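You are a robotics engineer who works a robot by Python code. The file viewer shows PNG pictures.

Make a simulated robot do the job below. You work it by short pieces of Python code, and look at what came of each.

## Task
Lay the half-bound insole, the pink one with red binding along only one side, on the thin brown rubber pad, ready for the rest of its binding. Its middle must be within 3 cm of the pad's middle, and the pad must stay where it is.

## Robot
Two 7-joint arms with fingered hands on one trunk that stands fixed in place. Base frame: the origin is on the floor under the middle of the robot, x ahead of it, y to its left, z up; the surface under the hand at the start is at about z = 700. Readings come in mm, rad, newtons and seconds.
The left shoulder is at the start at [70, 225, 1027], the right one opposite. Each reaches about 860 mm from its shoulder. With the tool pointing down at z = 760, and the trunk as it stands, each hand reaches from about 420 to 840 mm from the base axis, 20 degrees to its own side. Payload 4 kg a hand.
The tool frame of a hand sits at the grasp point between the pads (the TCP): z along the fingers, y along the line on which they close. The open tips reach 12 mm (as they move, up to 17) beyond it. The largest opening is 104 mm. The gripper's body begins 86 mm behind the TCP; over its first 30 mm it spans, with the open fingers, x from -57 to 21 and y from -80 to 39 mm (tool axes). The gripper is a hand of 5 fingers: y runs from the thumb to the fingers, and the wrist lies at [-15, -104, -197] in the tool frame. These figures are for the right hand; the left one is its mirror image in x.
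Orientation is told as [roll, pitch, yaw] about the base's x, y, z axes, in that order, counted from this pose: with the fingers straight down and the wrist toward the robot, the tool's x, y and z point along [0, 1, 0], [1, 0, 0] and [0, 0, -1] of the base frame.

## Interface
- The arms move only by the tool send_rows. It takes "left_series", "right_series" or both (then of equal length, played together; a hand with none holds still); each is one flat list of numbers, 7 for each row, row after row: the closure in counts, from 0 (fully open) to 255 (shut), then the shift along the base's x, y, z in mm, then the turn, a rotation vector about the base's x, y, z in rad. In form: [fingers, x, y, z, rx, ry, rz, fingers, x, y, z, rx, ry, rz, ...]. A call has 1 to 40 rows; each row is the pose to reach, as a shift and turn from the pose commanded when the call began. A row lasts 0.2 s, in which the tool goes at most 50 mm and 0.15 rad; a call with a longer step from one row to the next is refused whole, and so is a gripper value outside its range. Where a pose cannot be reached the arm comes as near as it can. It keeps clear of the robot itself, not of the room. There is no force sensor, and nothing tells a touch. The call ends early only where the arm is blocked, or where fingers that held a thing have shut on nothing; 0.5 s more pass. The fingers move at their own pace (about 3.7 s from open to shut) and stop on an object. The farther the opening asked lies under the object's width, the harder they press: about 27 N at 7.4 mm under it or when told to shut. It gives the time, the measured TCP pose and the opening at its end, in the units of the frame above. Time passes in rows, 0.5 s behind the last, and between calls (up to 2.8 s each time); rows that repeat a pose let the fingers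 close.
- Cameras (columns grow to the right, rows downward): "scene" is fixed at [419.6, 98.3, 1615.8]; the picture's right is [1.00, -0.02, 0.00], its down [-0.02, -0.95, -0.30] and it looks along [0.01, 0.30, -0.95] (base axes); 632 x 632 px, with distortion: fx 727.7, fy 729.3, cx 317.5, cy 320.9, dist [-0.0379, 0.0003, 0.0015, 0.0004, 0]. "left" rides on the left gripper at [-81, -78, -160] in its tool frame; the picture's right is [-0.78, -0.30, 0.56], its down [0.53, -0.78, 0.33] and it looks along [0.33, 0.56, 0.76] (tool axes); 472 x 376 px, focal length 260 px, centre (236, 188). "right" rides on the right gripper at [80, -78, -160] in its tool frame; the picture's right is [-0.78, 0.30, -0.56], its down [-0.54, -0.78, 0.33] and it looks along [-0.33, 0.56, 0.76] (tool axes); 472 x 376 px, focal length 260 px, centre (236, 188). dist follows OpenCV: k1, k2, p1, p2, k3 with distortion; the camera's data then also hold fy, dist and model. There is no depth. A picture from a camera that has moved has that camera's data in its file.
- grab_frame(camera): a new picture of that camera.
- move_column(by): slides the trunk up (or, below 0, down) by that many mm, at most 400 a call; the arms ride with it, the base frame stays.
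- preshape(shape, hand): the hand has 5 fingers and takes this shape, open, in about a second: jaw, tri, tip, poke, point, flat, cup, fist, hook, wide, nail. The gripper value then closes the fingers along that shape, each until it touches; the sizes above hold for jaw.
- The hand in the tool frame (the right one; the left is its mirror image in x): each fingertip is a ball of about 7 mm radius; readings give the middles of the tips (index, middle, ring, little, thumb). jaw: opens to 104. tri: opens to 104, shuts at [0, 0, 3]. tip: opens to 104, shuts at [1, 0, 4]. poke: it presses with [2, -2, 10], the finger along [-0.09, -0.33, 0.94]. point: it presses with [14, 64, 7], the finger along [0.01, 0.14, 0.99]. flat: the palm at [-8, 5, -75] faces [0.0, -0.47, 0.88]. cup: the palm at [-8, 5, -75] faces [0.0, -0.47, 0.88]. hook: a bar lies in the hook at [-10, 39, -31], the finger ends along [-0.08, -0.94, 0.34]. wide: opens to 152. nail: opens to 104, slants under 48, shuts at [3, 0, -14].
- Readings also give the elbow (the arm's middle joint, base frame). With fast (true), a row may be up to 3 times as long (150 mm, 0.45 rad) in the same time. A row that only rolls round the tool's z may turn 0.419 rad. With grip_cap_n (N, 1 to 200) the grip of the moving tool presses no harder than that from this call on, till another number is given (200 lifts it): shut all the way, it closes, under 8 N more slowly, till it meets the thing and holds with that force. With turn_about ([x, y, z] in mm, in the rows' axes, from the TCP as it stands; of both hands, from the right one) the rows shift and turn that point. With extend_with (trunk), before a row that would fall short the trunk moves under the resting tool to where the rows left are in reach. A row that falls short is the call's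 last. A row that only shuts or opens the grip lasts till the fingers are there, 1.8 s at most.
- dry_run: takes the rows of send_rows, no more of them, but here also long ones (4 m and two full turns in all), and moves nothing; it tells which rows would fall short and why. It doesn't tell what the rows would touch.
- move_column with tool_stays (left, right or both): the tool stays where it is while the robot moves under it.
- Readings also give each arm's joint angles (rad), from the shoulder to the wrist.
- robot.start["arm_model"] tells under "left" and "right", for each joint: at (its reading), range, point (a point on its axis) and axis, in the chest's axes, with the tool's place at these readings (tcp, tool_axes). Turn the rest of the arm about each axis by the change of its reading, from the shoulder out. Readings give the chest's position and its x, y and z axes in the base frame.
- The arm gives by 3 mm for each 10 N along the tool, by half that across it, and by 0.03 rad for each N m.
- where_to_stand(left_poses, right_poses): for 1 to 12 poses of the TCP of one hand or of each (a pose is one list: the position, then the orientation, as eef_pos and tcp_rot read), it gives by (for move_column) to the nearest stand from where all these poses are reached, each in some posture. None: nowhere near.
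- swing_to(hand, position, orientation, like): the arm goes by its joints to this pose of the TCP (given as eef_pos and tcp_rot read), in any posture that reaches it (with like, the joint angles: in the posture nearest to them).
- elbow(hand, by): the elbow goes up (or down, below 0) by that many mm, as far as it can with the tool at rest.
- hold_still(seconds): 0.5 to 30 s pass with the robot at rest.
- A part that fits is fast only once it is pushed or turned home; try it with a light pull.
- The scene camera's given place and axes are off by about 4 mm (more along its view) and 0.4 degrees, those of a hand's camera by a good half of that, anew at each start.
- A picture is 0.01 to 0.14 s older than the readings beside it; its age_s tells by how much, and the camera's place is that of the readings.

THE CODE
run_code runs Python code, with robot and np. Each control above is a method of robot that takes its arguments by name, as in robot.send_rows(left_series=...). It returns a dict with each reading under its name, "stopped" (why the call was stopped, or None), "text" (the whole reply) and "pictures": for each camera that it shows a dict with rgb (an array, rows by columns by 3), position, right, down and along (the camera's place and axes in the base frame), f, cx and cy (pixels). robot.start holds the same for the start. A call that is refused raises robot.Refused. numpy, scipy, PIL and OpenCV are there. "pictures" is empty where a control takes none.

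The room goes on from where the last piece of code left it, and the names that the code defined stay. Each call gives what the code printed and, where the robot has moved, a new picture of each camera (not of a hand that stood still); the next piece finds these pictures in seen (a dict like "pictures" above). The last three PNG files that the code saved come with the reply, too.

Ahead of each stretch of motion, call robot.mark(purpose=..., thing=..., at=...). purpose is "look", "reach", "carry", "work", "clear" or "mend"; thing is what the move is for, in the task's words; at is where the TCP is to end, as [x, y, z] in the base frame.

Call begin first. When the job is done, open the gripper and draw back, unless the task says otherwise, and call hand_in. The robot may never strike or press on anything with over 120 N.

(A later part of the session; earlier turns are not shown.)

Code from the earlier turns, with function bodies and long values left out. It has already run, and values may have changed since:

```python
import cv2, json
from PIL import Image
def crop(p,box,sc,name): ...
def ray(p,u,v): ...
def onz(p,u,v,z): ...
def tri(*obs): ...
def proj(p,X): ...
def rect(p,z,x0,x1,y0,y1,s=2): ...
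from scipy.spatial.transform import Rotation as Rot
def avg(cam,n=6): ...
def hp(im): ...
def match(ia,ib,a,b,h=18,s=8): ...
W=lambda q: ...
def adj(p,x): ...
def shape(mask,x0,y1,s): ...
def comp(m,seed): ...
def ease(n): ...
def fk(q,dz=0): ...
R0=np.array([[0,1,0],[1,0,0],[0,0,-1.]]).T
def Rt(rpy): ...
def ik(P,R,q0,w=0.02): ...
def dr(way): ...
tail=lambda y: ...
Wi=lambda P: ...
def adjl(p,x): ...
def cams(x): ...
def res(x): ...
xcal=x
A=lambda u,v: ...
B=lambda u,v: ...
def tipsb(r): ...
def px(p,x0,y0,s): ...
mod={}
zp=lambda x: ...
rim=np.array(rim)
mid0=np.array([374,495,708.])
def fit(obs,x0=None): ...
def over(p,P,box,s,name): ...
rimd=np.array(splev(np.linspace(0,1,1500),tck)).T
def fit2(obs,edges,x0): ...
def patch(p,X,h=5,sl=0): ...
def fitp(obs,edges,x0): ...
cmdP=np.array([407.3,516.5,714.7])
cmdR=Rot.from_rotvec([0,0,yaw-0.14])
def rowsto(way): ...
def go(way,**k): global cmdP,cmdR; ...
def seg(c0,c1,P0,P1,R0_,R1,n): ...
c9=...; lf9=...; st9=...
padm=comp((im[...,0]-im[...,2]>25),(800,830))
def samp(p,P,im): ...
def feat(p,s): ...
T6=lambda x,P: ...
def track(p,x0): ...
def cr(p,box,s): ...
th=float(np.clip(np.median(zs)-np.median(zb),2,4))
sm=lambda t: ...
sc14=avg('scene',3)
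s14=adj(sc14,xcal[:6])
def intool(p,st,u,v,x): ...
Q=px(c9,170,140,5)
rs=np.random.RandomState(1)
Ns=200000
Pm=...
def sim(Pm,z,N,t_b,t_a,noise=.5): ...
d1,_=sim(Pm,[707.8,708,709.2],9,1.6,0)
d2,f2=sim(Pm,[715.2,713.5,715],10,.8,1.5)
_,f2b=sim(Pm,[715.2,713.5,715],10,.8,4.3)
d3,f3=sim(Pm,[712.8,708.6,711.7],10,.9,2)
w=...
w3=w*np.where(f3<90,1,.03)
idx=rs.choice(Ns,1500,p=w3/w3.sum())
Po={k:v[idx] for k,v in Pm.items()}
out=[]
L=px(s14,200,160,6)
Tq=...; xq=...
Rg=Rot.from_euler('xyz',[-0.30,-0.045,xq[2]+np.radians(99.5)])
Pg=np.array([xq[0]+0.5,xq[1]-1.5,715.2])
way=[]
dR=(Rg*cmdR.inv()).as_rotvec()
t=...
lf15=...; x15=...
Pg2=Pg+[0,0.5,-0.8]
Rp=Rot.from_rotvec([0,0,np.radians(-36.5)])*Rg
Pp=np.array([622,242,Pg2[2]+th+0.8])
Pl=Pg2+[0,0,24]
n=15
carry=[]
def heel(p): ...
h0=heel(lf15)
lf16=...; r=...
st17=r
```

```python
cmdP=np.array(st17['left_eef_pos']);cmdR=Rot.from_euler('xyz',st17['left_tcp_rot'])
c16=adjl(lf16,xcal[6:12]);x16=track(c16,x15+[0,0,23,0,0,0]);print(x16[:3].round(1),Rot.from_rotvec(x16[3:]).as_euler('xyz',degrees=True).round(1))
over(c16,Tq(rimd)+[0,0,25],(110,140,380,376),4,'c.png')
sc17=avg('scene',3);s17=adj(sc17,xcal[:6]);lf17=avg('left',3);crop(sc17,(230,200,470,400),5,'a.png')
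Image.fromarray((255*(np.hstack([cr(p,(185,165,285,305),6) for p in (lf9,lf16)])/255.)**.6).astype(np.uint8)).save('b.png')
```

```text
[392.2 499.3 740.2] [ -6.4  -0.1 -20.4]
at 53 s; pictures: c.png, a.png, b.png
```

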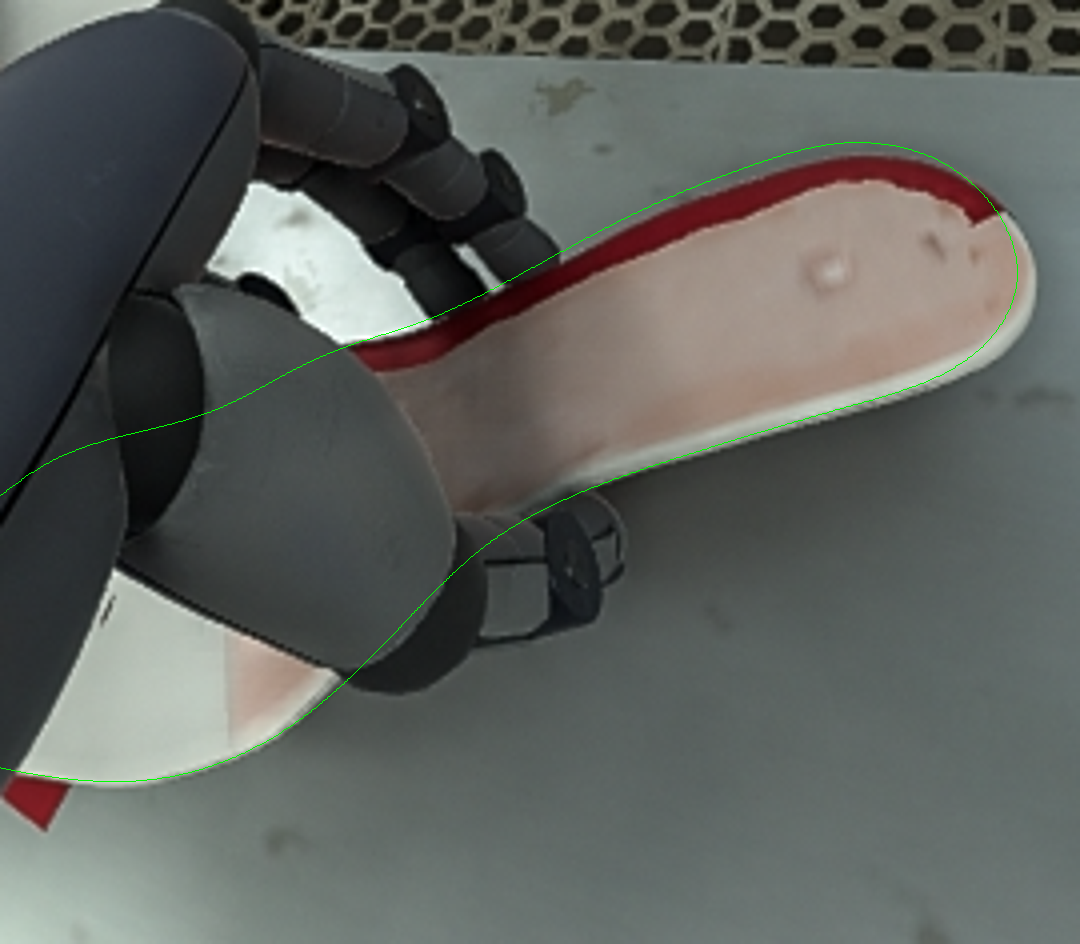

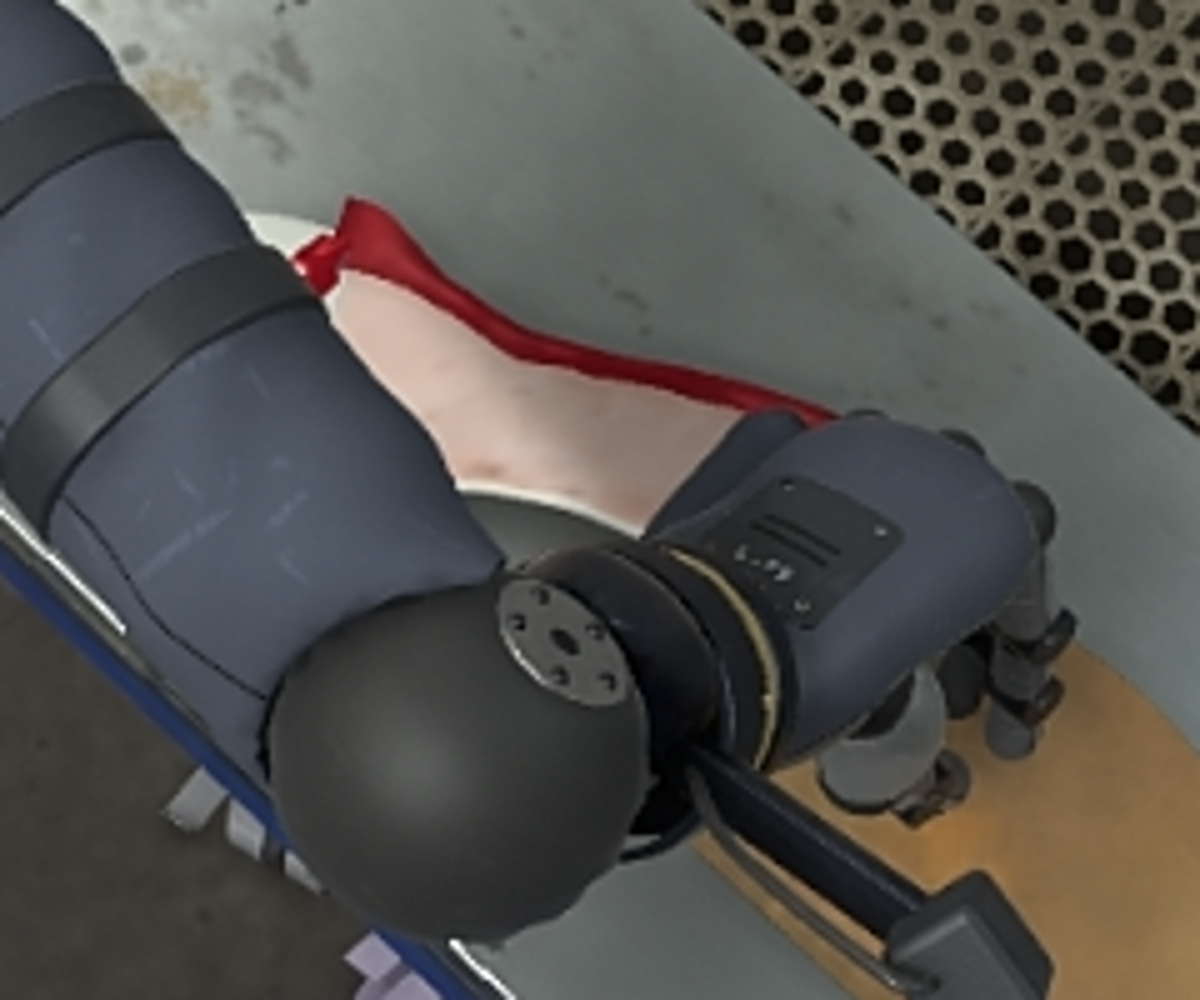

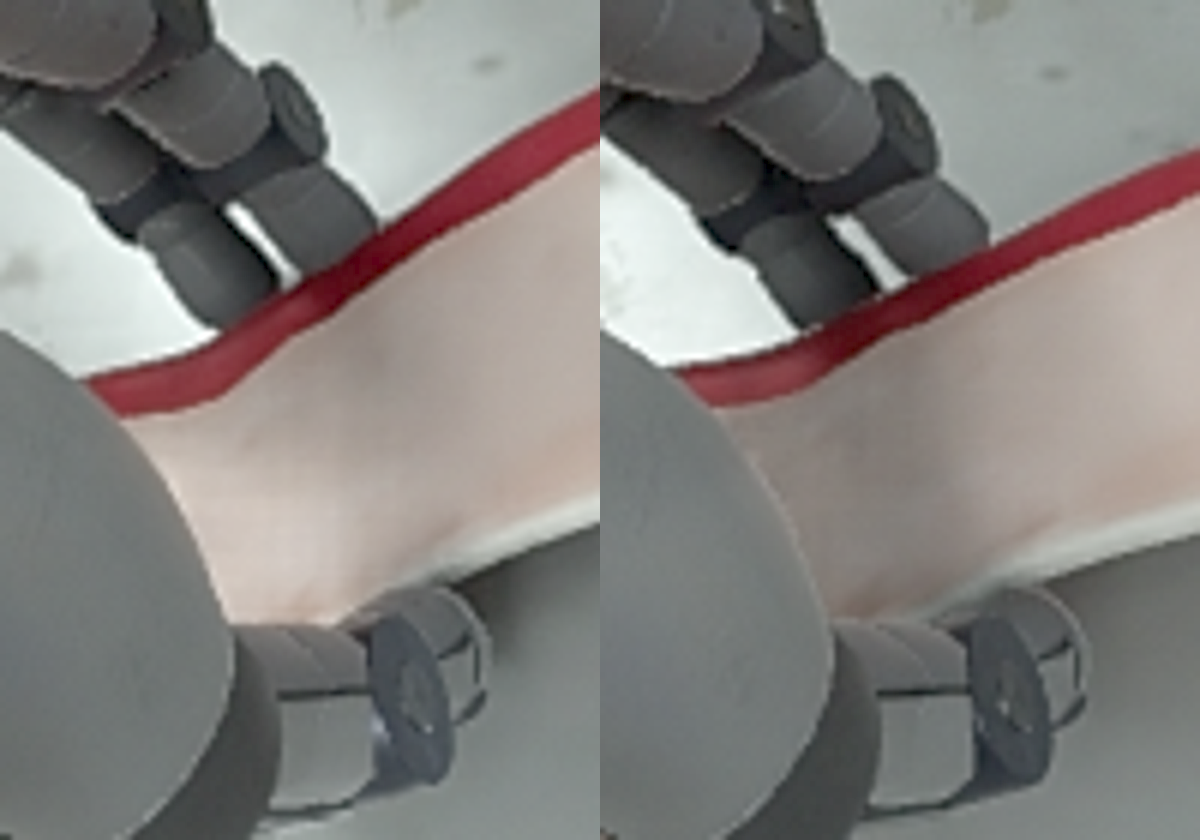

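```python
L=px(s17,230,200,5)
mod['corner']=np.array([392.3,512.4,713.8]);mod['smudge']=np.array([398.2,481.7,714.]);mod['fold']=np.array([331.2,535.4,705.])
xq,Tq=fitp([('corner',L(519,360)),('smudge',L(484,469)),('fold',L(349,197))]*3,[L(560,337),L(700,370),L(800,400),L(460,491),L(550,502),L(635,535)],[447,425,-.55]);print(xq,np.degrees(xq[2]))
over(s17,Tq(rimd),(200,200,470,400),4,'a.png')
Rg=Rot.from_euler('xyz',[0,-0.02,xq[2]+np.radians(98)]);Pg=np.array([xq[0],xq[1]-1,712.6])
n=17;way=[];dR=(Rg*cmdR.inv()).as_rotvec()
for k in range(1,n+1):
    e=sm(k/12);P=cmdP+(Pg-cmdP)*[e,e,sm((k-10)/7)]
    way.append((max(92,255-14*k),P,Rot.from_rotvec(dR*e)*cmdR))
t=robot.dry_run(left_series=rowsto(way+[(92,Pg+[0,0,45],Rg),(92,[620,213,757],Rg),(92,[620,213,716],Rg),(92,[600,250,840],Rg)]))['text'];print(t)
if t.startswith('every'):
    robot.mark(purpose="mend",thing="half-bound insole",at=Pg.tolist())
    r=go(way,grip_cap_n=9);st18=r
    lf18=robot.grab_frame(camera='left')['pictures']['left'];c18=adjl(lf18,xcal[6:12]);over(c18,Tq(rimd),(110,140,380,376),4,'c.png')
    x18=track(c18,np.r_[xq[:2],714,0,0,xq[2]]);print(x18[:3].round(1),Rot.from_rotvec(x18[3:]).as_euler('xyz',degrees=True).round(1))
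```

```text
[-0.2 -0.2  0.1 -0.3  0.2  0.5 -0.2 -0.2  0.1 -0.3  0.2  0.5 -0.2 -0.2
  0.1 -0.3  0.2  0.5 -0.5 -0.2 -0.2 -0.5  0.  -0.3]
[451.4215335  420.38990273  -0.48231678] -27.63471586025243
every row is in reach
left fingertips at the last pose, as now bent (base frame): [[610.0, 253.0, 836.0], [594.0, 262.0, 837.0], [573.0, 251.0, 896.0], [562.0, 253.0, 902.0], [595.0, 239.0, 838.0]]
{'stopped': None, 'time': 56.3, 'left_eef_pos': [450.5, 420.5, 714.0], 'left_tcp_rot': [0.002, -0.02, 1.227], 'left_opening': 66.5, 'left_fingertips': [[-9.1, 39.1, 4.0], [7.6, 40.0, 4.0], [24.9, -7.5, -55.0], [36.0, -9.0, -60.7], [0.1, -40.9, 2.9]], 'left_joint angles': [0.899, 1.236, -1.192, 2.059, 0.665, -1.742, 2.018], 'left_elbow': [173.9, 530.1, 957.9]}
[[472.3 454.3 710.8]
 [456.8 460.8 710.8]
 [436.6 382.1 710.3]]
[451.9 418.1 715.9] [  3.1   1.2 -27.3]
at 56 s; pictures: scene, left, a.png, c.png
```

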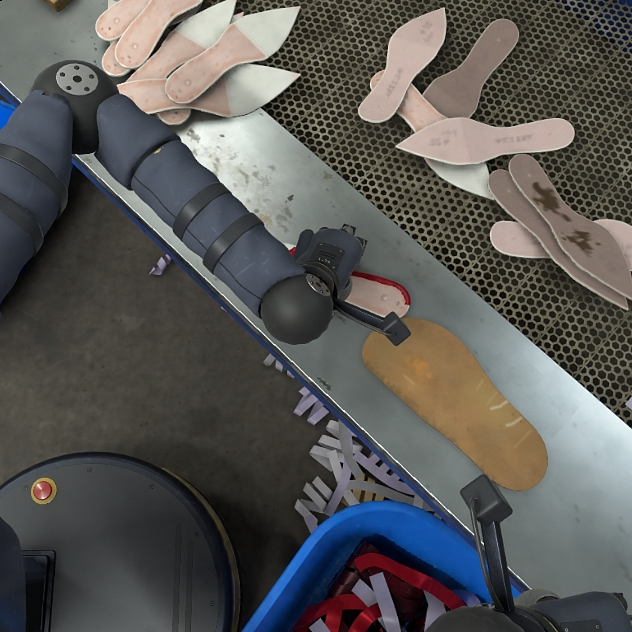

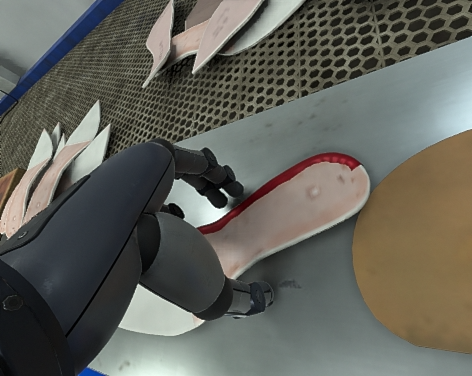

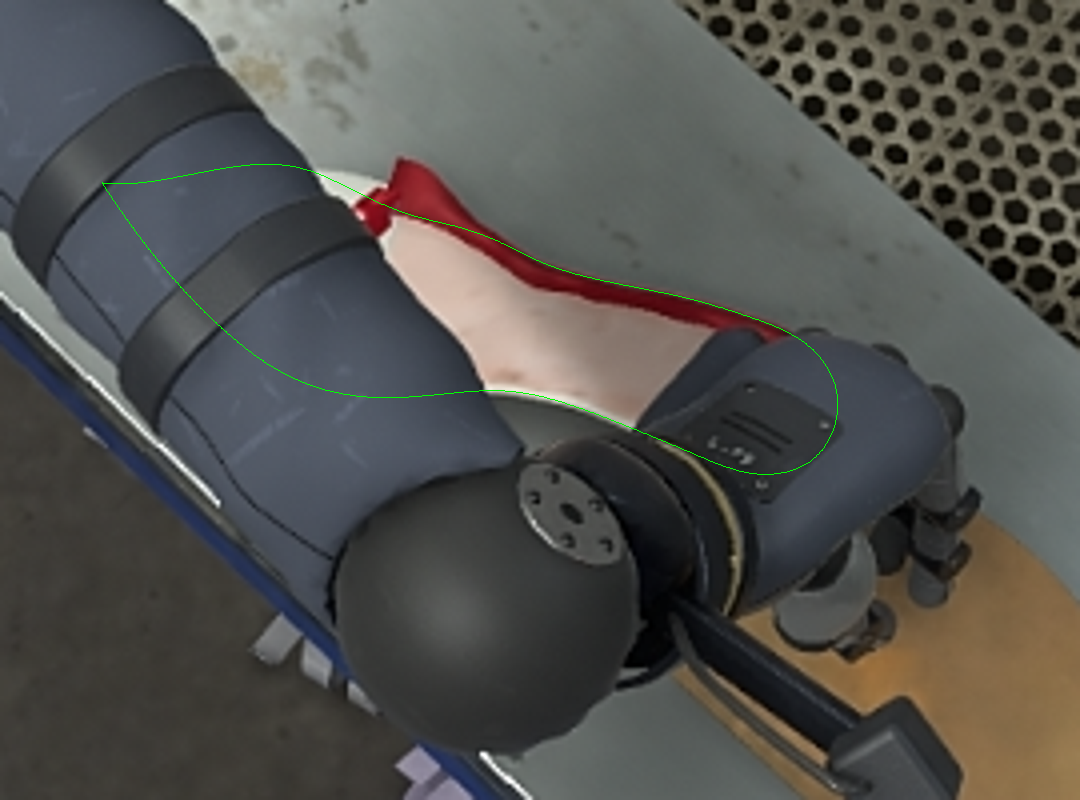

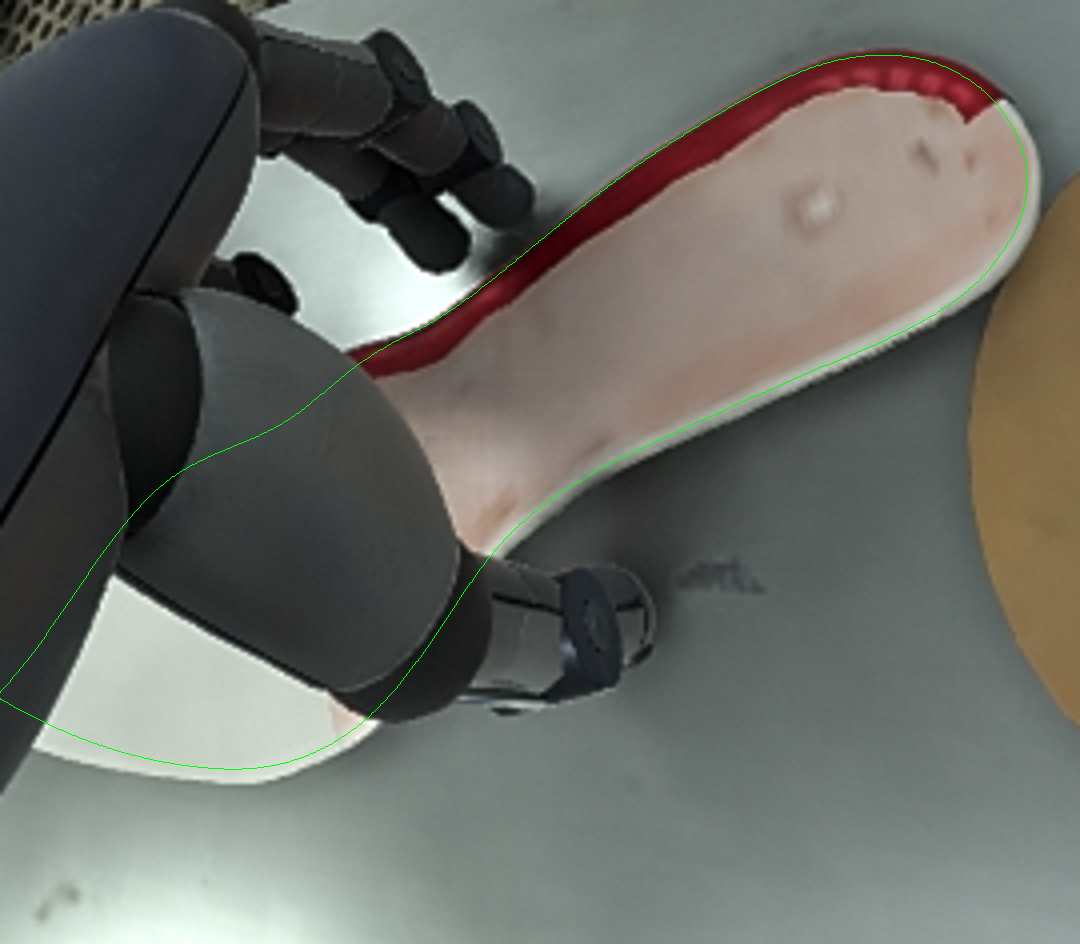

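```python
Pg2=Pg+[0.6,-1.5,-2.7]
r=go([(110,Pg2,Rg),(255,Pg2,Rg)],grip_cap_n=9)
lf19=robot.grab_frame(camera='left')['pictures']['left'];crop(lf19,(110,120,380,356),4,'b.png');st19=r
```

```text
{'stopped': None, 'time': 59.2, 'left_eef_pos': [451.2, 418.1, 711.6], 'left_tcp_rot': [0.002, -0.018, 1.227], 'left_opening': 19.7, 'left_fingertips': [[-7.2, 12.7, 3.9], [8.8, 4.8, 2.3], [25.1, -7.5, -60.1], [35.9, -7.8, -65.5], [0.0, -20.1, 2.3]], 'left_joint angles': [0.897, 1.225, -1.194, 2.054, 0.661, -1.744, 2.019], 'left_elbow': [176.8, 527.4, 953.2]}
[[462.3 427.7 707.9]
 [444.5 425.6 709.4]
 [444.4 399.2 708.9]]
at 59 s; pictures: scene, left, b.png
```

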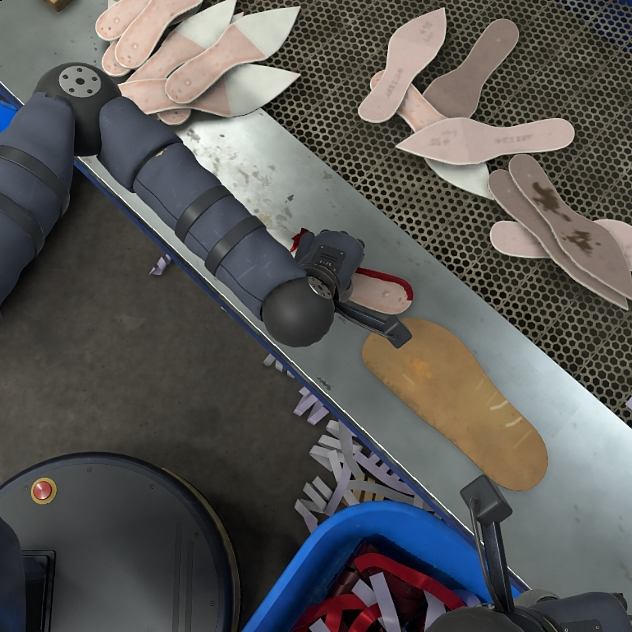

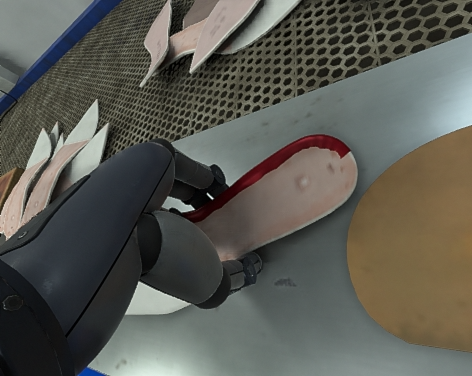

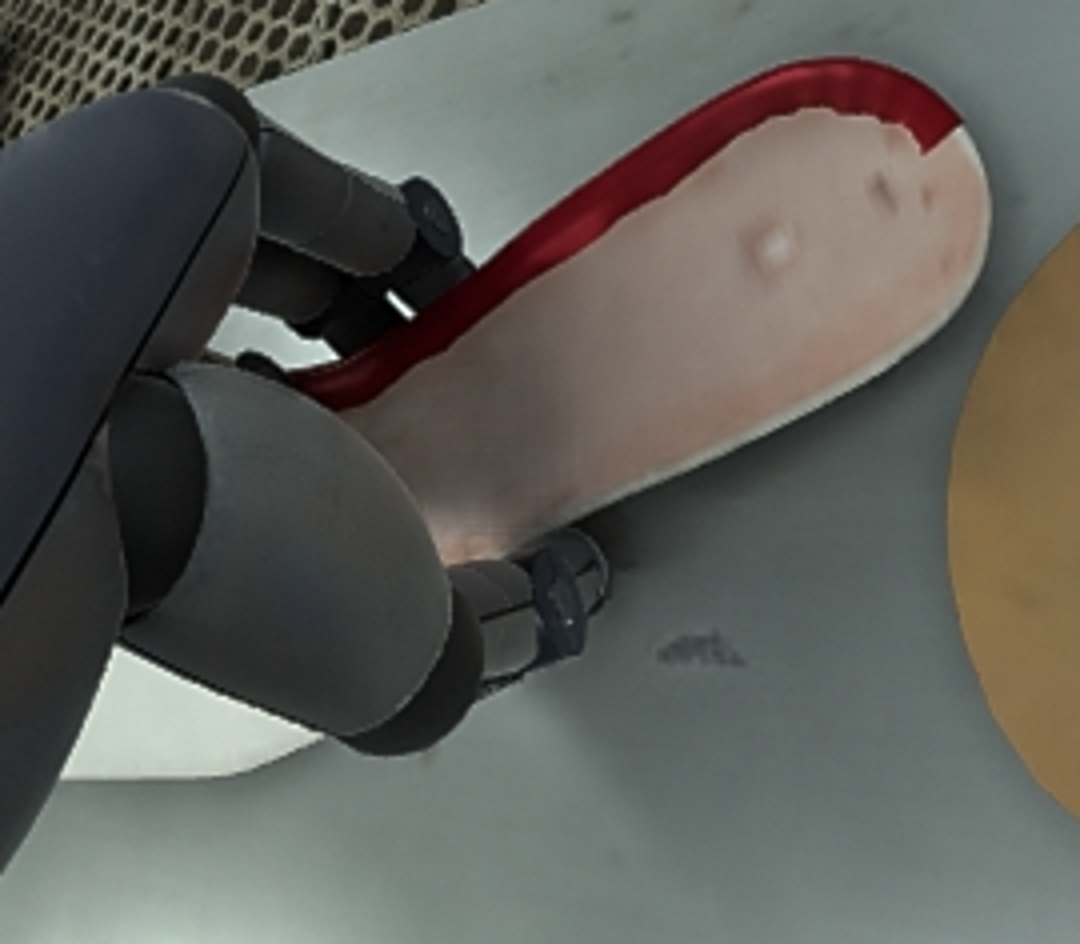

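```python
print(robot.dry_run(left_series=[255,0,0,0,0,0,0])['text'])
lf20=robot.grab_frame(camera='left')['pictures']['left'];c20=adjl(lf20,xcal[6:12])
def rel(x):
    R=Rot.from_rotvec(x[3:])*Rot.from_rotvec([0,0,np.radians(10)]);e=R.as_euler('xyz',degrees=True)
    return dict(piv=x[:3].round(1).tolist(),roll=round(e[0],1),pitch=round(e[1],1),axis=round(e[2],1),mid=T6(x,mid0).round(1).tolist(),low=T6(x,rimd)[np.argmin(T6(x,rimd)[:,2])].round(1).tolist())
def guess(P,roll,pitch,axis):return np.r_[P,(Rot.from_euler('xyz',[roll,pitch,axis],degrees=True)*Rot.from_rotvec([0,0,np.radians(-10)])).as_rotvec()]
x19=track(adjl(lf19,xcal[6:12]),guess([452,422,724],25,0,-20));print(rel(x19))
x20=track(c20,x19);print(rel(x20));over(c20,T6(x20,rimd),(110,100,380,336),4,'c.png')
```

```text
every row is in reach
left fingertips at the last pose, as now bent (base frame): [[463.0, 428.0, 708.0], [444.0, 425.0, 709.0], [425.0, 419.0, 772.0], [414.0, 422.0, 778.0], [445.0, 399.0, 708.0]]
{'piv': [453.5, 422.4, 726.8], 'roll': np.float64(31.6), 'pitch': np.float64(0.2), 'axis': np.float64(-20.5), 'mid': [422.9, 436.6, 721.4], 'low': [375.2, 425.0, 697.6]}
{'piv': [453.6, 422.4, 726.8], 'roll': np.float64(31.3), 'pitch': np.float64(0.4), 'axis': np.float64(-20.4), 'mid': [422.9, 436.5, 721.5], 'low': [375.1, 424.6, 697.9]}
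at 59 s; pictures: scene, c.png
```

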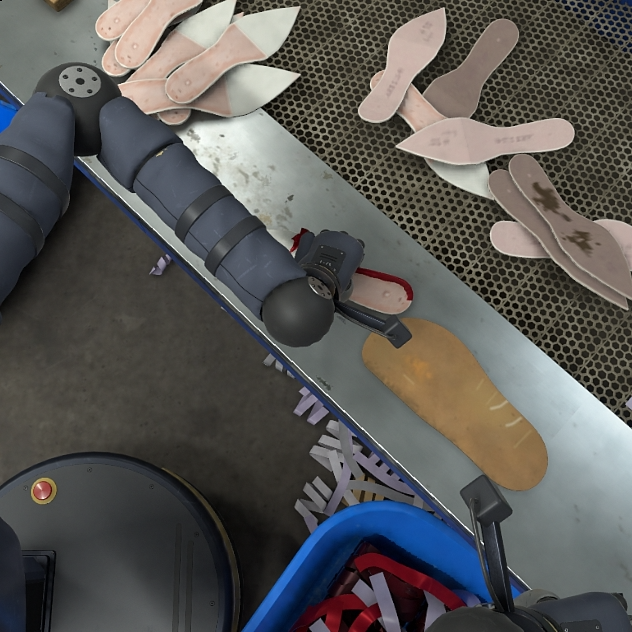

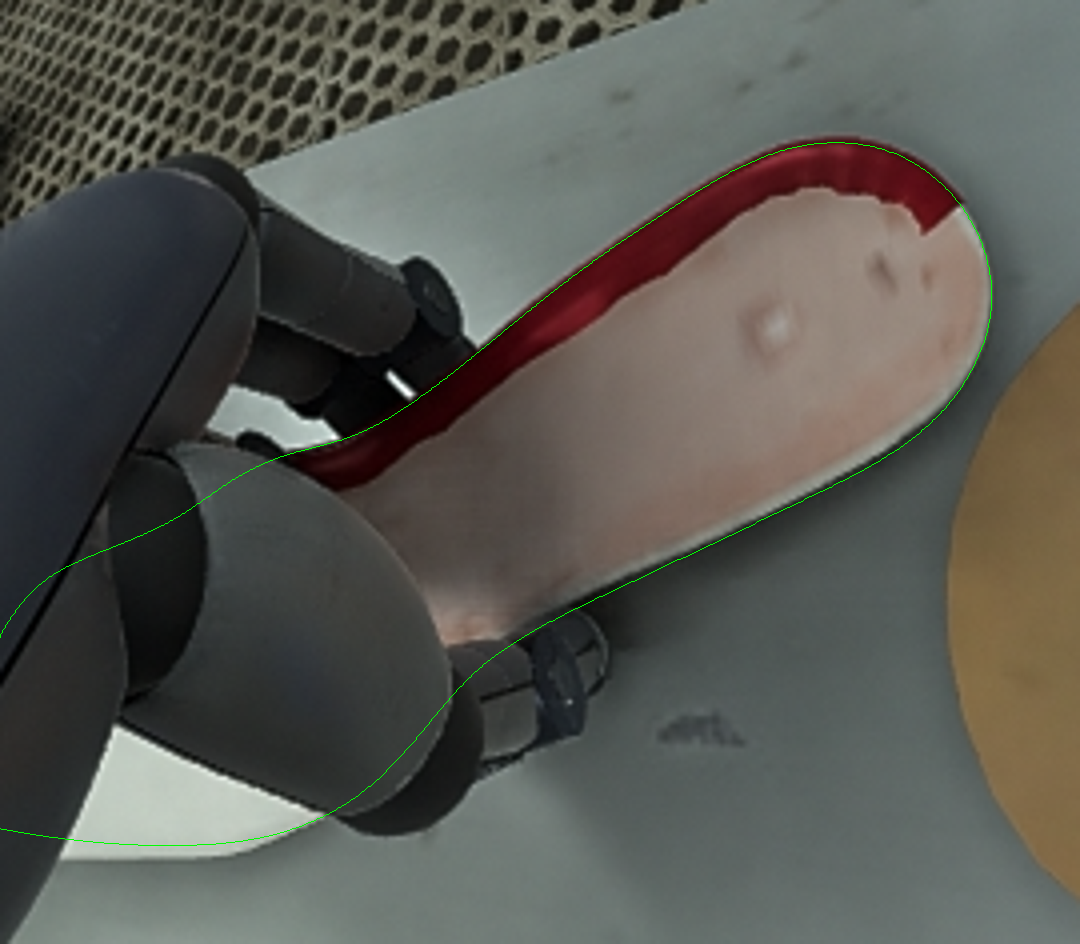

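```python
robot.mark(purpose="carry",thing="half-bound insole",at=[614,240,714])
Pl=Pg2+[0,0,22]
r=go(seg(255,255,Pg2,Pl,Rg,Rg,6));st21=r
lf21=robot.grab_frame(camera='left')['pictures']['left'];c21=adjl(lf21,xcal[6:12])
x21=track(c21,x20+[0,0,22,0,0,0]);print(rel(x21));over(c21,T6(x21,rimd),(110,100,380,376),4,'c.png')
```

```text
{'stopped': None, 'time': 60.9, 'left_eef_pos': [453.0, 417.5, 732.5], 'left_tcp_rot': [0.002, -0.018, 1.227], 'left_opening': 3.4, 'left_fingertips': [[-7.9, 5.0, 3.2], [10.4, -0.2, 4.3], [25.2, -3.5, -66.1], [36.7, -6.1, -69.8], [1.0, -14.0, 4.0]], 'left_joint angles': [0.965, 1.243, -1.21, 2.079, 0.705, -1.775, 2.007], 'left_elbow': [174.8, 531.1, 962.7]}
[[462.1 419.6 729.4]
 [443.2 420.9 728.2]
 [447.4 404.7 728.3]]
{'piv': [452.7, 425.3, 749.4], 'roll': np.float64(49.8), 'pitch': np.float64(-15.4), 'axis': np.float64(-32.1), 'mid': [428.4, 445.5, 736.3], 'low': [378.3, 457.7, 693.0]}
at 61 s; pictures: scene, left, c.png
```

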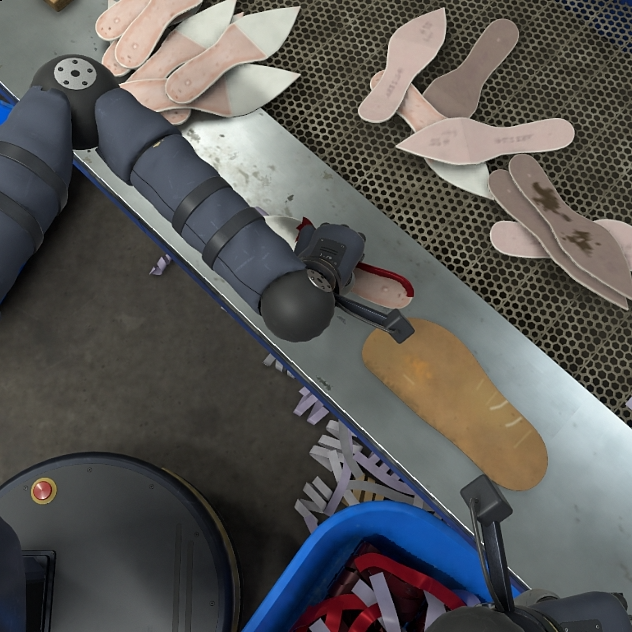

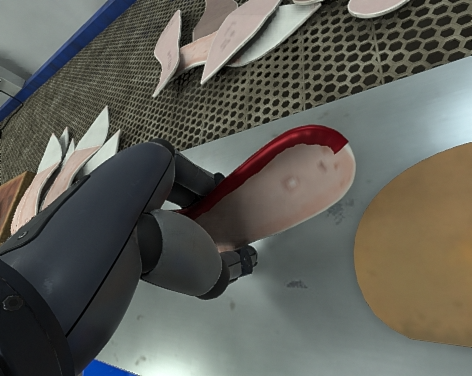

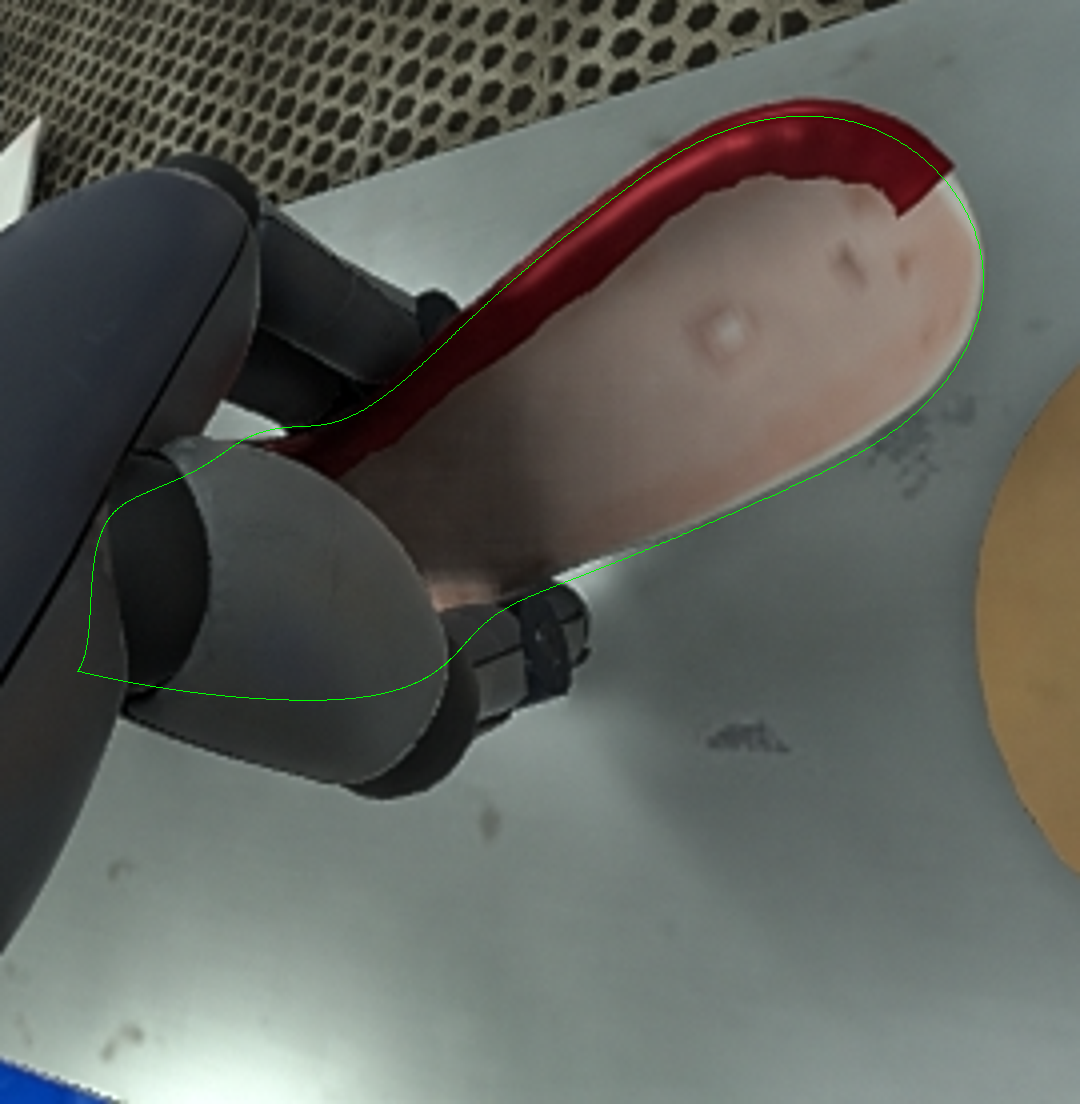

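```python
print(robot.dry_run(left_series=[255,0,0,0,0,0,0])['text'])
lf22=robot.grab_frame(camera='left')['pictures']['left'];c22=adjl(lf22,xcal[6:12]);s22=adj(robot.grab_frame(camera='scene')['pictures']['scene'],xcal[:6])
x22=track(c22,x21);print(rel(x22));over(c22,T6(x22,rimd),(110,100,380,376),4,'c.png');over(s22,T6(x22,rimd),(220,180,460,360),5,'a.png')
Rh=Rt(st21['left_tcp_rot']);print(((T6(x22,rim[[7,8,9,17,18,19,20]])-st21['left_eef_pos'])@Rh).round(1))
```

```text
every row is in reach
left fingertips at the last pose, as now bent (base frame): [[461.0, 420.0, 730.0], [442.0, 422.0, 729.0], [426.0, 422.0, 799.0], [414.0, 424.0, 803.0], [446.0, 405.0, 730.0]]
{'piv': [452.1, 424.1, 751.8], 'roll': np.float64(52.3), 'pitch': np.float64(-14.7), 'axis': np.float64(-32.0), 'mid': [427.7, 444.4, 739.1], 'low': [379.1, 456.8, 695.8]}
[[ 15.3  25.3 -31.8]
 [ -5.1  17.9 -38.3]
 [-29.2  14.4 -46.2]
 [-24.5 -15.2  -8. ]
 [ -7.6 -11.7  -4.9]
 [ 11.   -7.1   1.8]
 [ 29.4  -3.5  14.5]]
at 61 s; pictures: scene, c.png, a.png
```

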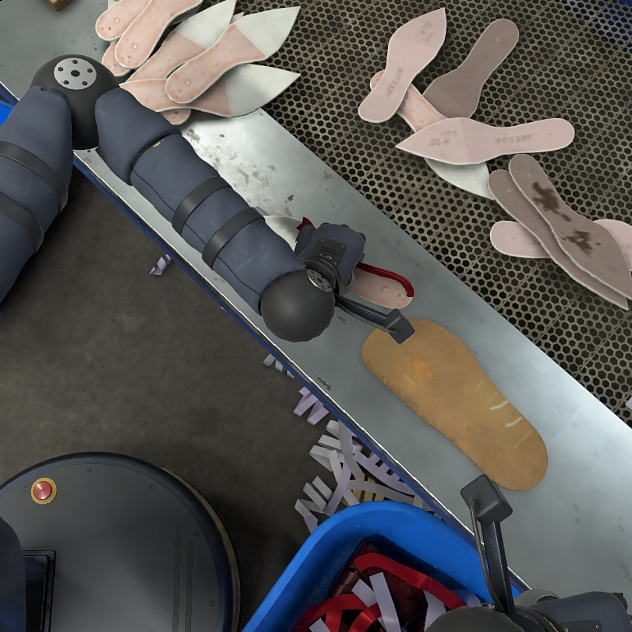

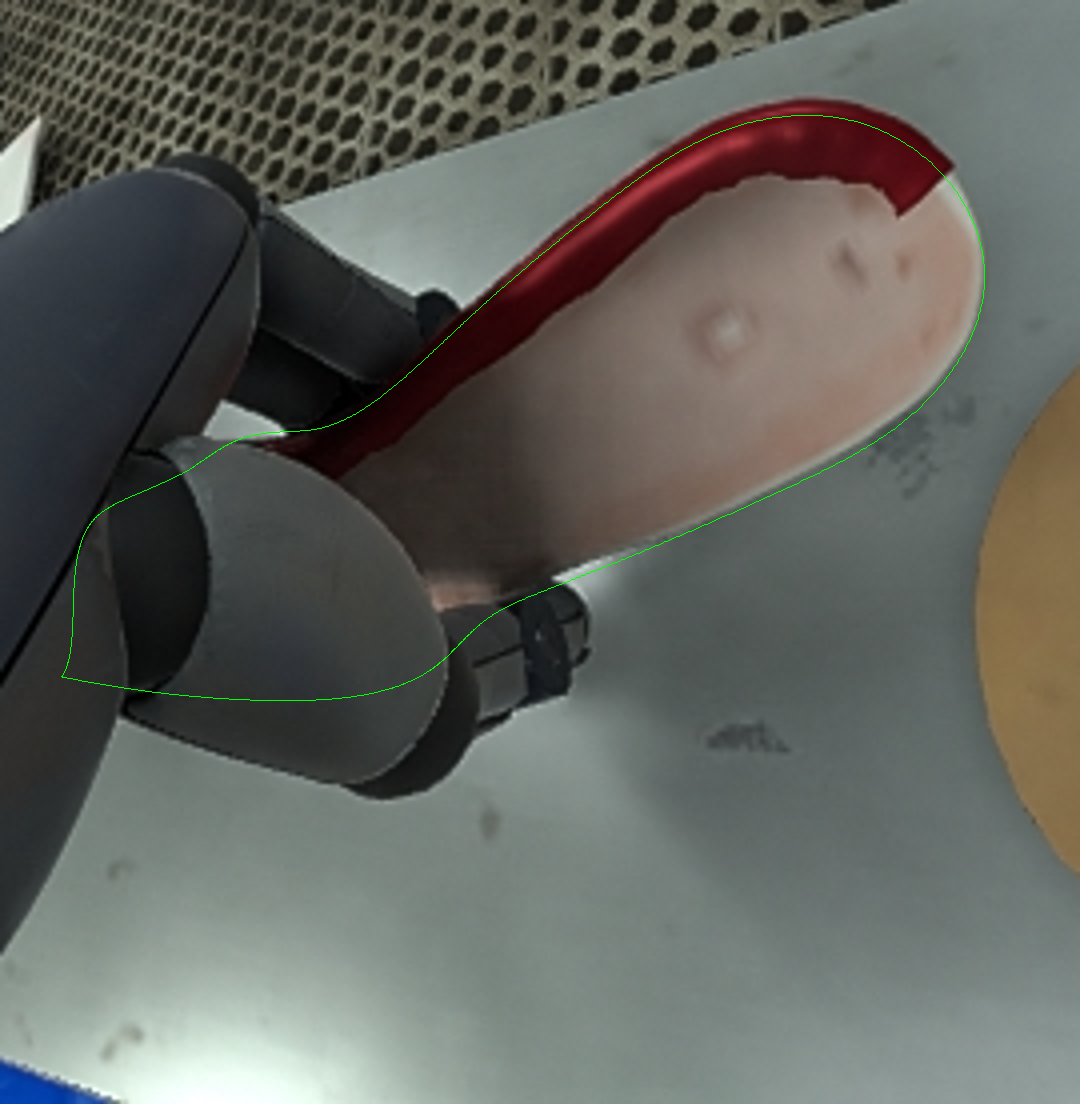

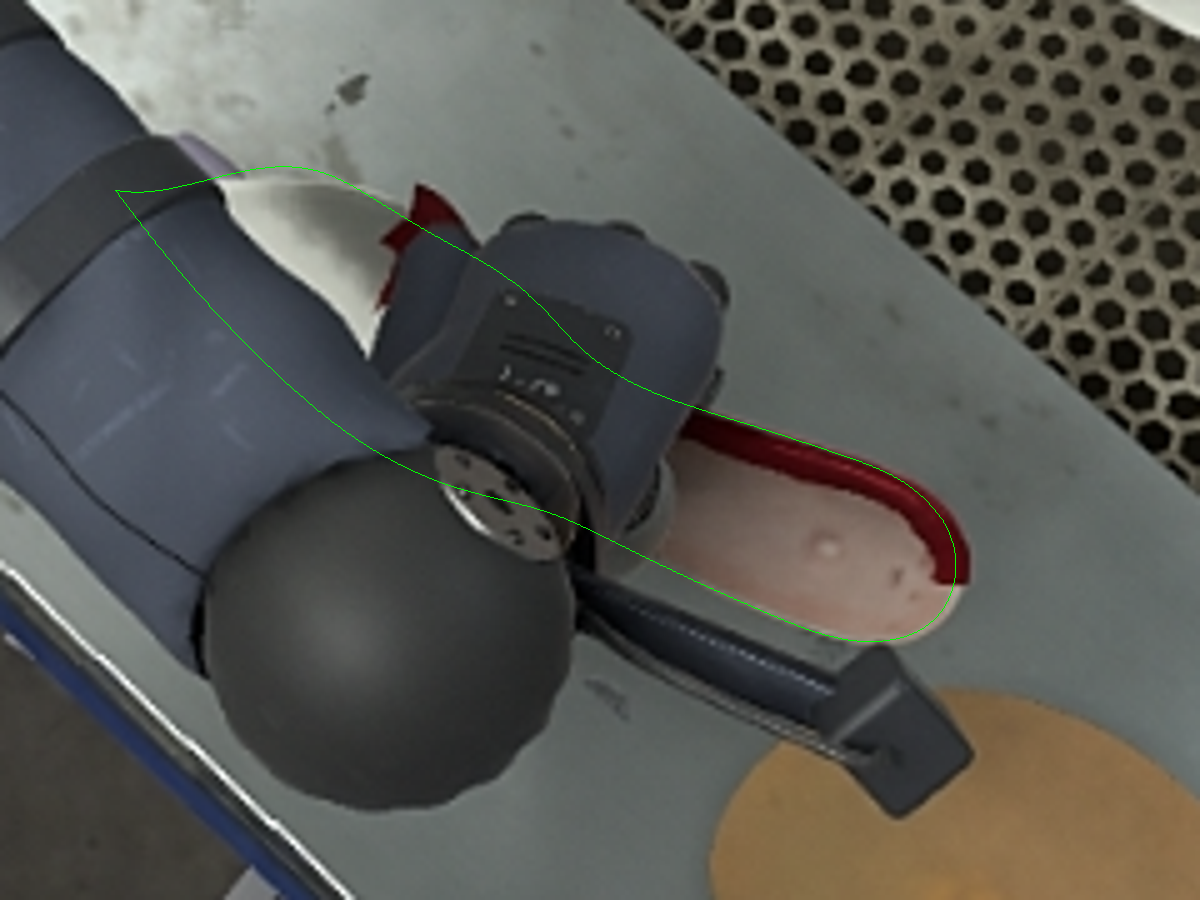

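```python
Pend=np.array([618.5,229.7,Pl[2]+8]);Pm_=Pl+(Pend-Pl)*[.7,.7,1];Rm=Rot.from_euler('xyz',[0.14,0.0,np.radians(65)])
n=17;way=[];dR=(Rm*cmdR.inv()).as_rotvec()
for k in range(1,n+1):
    e=sm(k/n);way.append((255,Pl+(Pm_-Pl)*[e,e,sm(k/8)],Rot.from_rotvec(dR*sm(k/10))*cmdR))
r=go(way);st23=r
lf23=robot.grab_frame(camera='left')['pictures']['left'];c23=adjl(lf23,xcal[6:12]);s23=adj(robot.grab_frame(camera='scene')['pictures']['scene'],xcal[:6])
def ride(x,a,b):
    D=Rot.from_matrix(Rt(b['left_tcp_rot'])@Rt(a['left_tcp_rot']).T);return np.r_[D.apply(x[:3]-a['left_eef_pos'])+b['left_eef_pos'],(D*Rot.from_rotvec(x[3:])).as_rotvec()]
x23=track(c23,ride(x22,st21,r));print(rel(x23));over(c23,T6(x23,rimd),(110,100,380,376),4,'c.png')
cn=max(cv2.findContours(padm.astype(np.uint8),cv2.RETR_EXTERNAL,cv2.CHAIN_APPROX_NONE)[0],key=len)[:,0];padrim=np.c_[180+cn[:,0]/2,680-cn[:,1]/2,np.full(len(cn),702)]
over(s23,padrim,(300,260,570,510),4,'a.png')
```

```text
{'stopped': None, 'time': 64.6, 'left_eef_pos': [568.9, 287.9, 740.4], 'left_tcp_rot': [0.139, -0.001, 1.135], 'left_opening': 2.8, 'left_fingertips': [[-7.9, 5.0, 3.2], [8.0, -0.9, 3.5], [25.2, -3.5, -66.1], [36.7, -6.1, -69.8], [1.4, -14.6, 2.4]], 'left_joint angles': [1.255, 0.682, -1.395, 1.6, 0.777, -1.93, 1.89], 'left_elbow': [325.1, 418.6, 950.3]}
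[[577.7 289.3 736.1]
 [560.9 290.6 738. ]
 [561.2 275.4 738.2]]
{'piv': [572.2, 292.3, 759.5], 'roll': np.float64(49.9), 'pitch': np.float64(-7.7), 'axis': np.float64(-37.0), 'mid': [548.6, 315.3, 750.6], 'low': [502.9, 327.5, 713.5]}
at 65 s; pictures: scene, left, c.png, a.png
```

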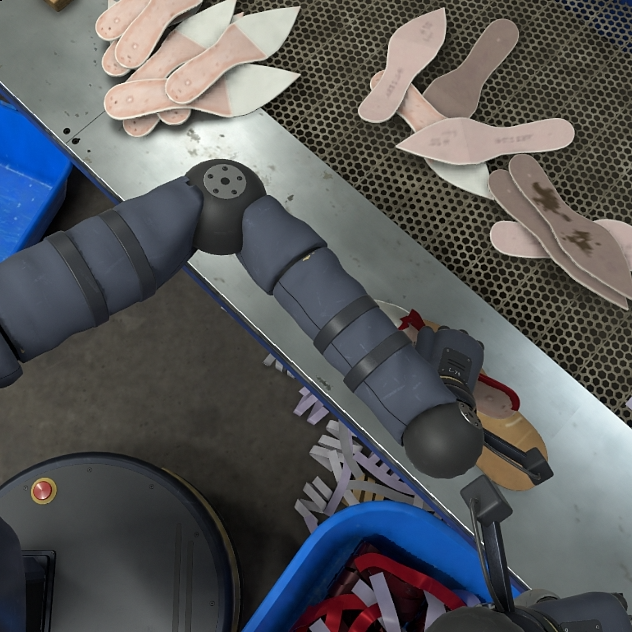

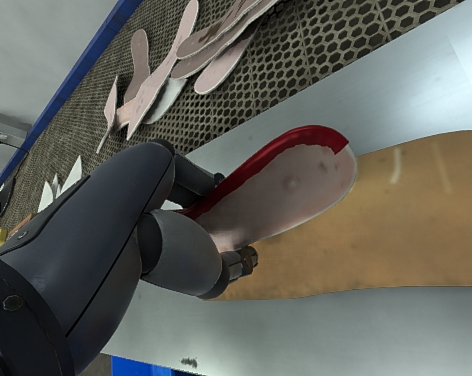

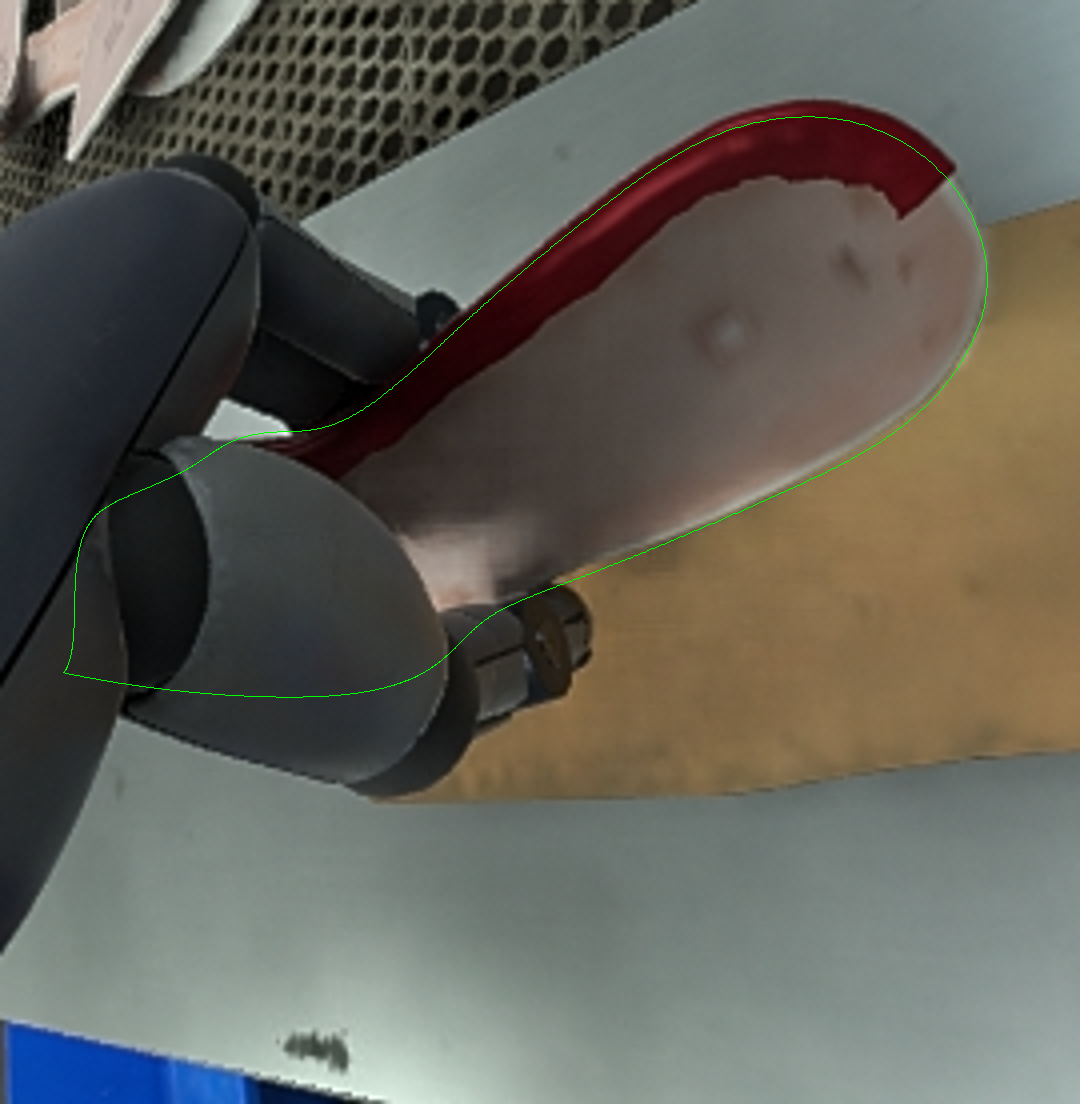

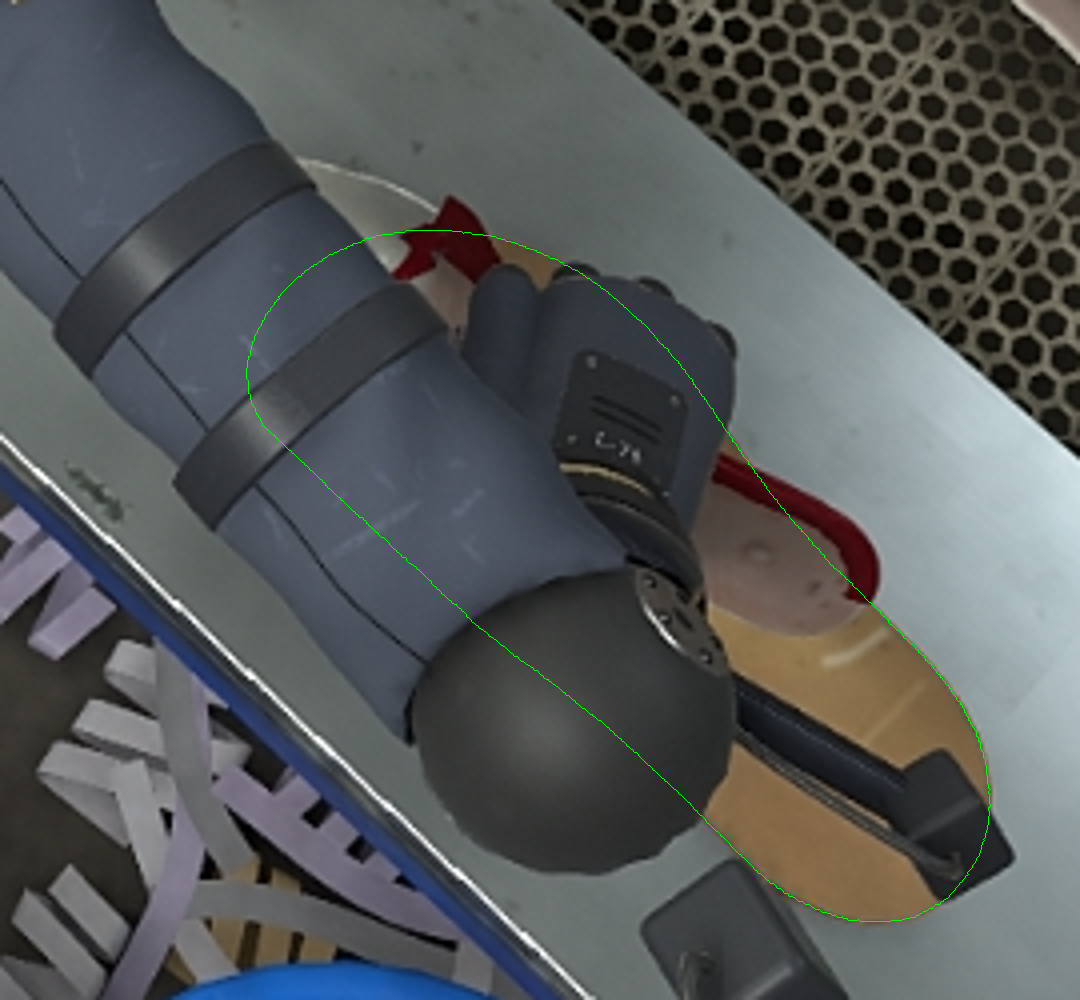

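```python
padmid=np.array([596.7,269.7])
def predict(P,rpy):
    x=ride(x23,st23,{'left_eef_pos':np.array(P),'left_tcp_rot':rpy});Rm_=T6(x,rimd)
    toe=rimd[:,0]<400;i=np.flatnonzero(toe)[Rm_[toe,2].argmin()];j=np.flatnonzero(~toe)[Rm_[~toe,2].argmin()]
    a=np.arctan2(*(Rm_[j]-Rm_[i])[1::-1])-np.arctan2(*(rimd[j]-rimd[i])[1::-1]);Rz=Rot.from_rotvec([0,0,a])
    m=Rz.apply(mid0-(rimd[i]+rimd[j])/2)+(Rm_[i]+Rm_[j])/2
    tz=(Rt(rpy)@np.array([[-9,5,4.3],[9,0,4.3],[0,-14,3.3]]).T)[2]+P[2]-7
    return m[:2].round(1),round(np.degrees(a)+10,1),Rm_[i].round(1),Rm_[j].round(1),tz.round(1)
for b in (.14,.2,.26):
    for y in (58,62):print(b,y,predict([612,228,717],[b,0,np.radians(y)]))
```

```text
0.14 58 (array([606.7, 257.6]), np.float64(-54.5), array([551.3, 275.3, 690.1]), array([599.4, 227. , 715.9]), array([704.5, 707. , 706.7]))
0.14 62 (array([604.6, 257.2]), np.float64(-50.5), array([548.1, 271. , 690.1]), array([599.5, 226.1, 715.9]), array([704.5, 707. , 706.7]))
0.2 58 (array([606.5, 258. ]), np.float64(-55.0), array([552.7, 272.9, 694.6]), array([599.3, 227. , 716.6]), array([704. , 707.6, 706.8]))
0.2 62 (array([604.4, 257.6]), np.float64(-51.0), array([549.7, 268.6, 694.6]), array([599.4, 226.2, 716.6]), array([704. , 707.6, 706.8]))
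0.26 58 (array([608. , 266.1]), np.float64(-46.7), array([554.3, 270.3, 699. ]), array([661.1, 172.4, 712.7]), array([703.5, 708.2, 706.8]))
0.26 62 (array([605.4, 265.7]), np.float64(-42.7), array([551.5, 266.2, 699. ]), array([664.9, 176. , 712.7]), array([703.5, 708.2, 706.8]))
at 65 s; pictures: none, as the robot has not moved
```

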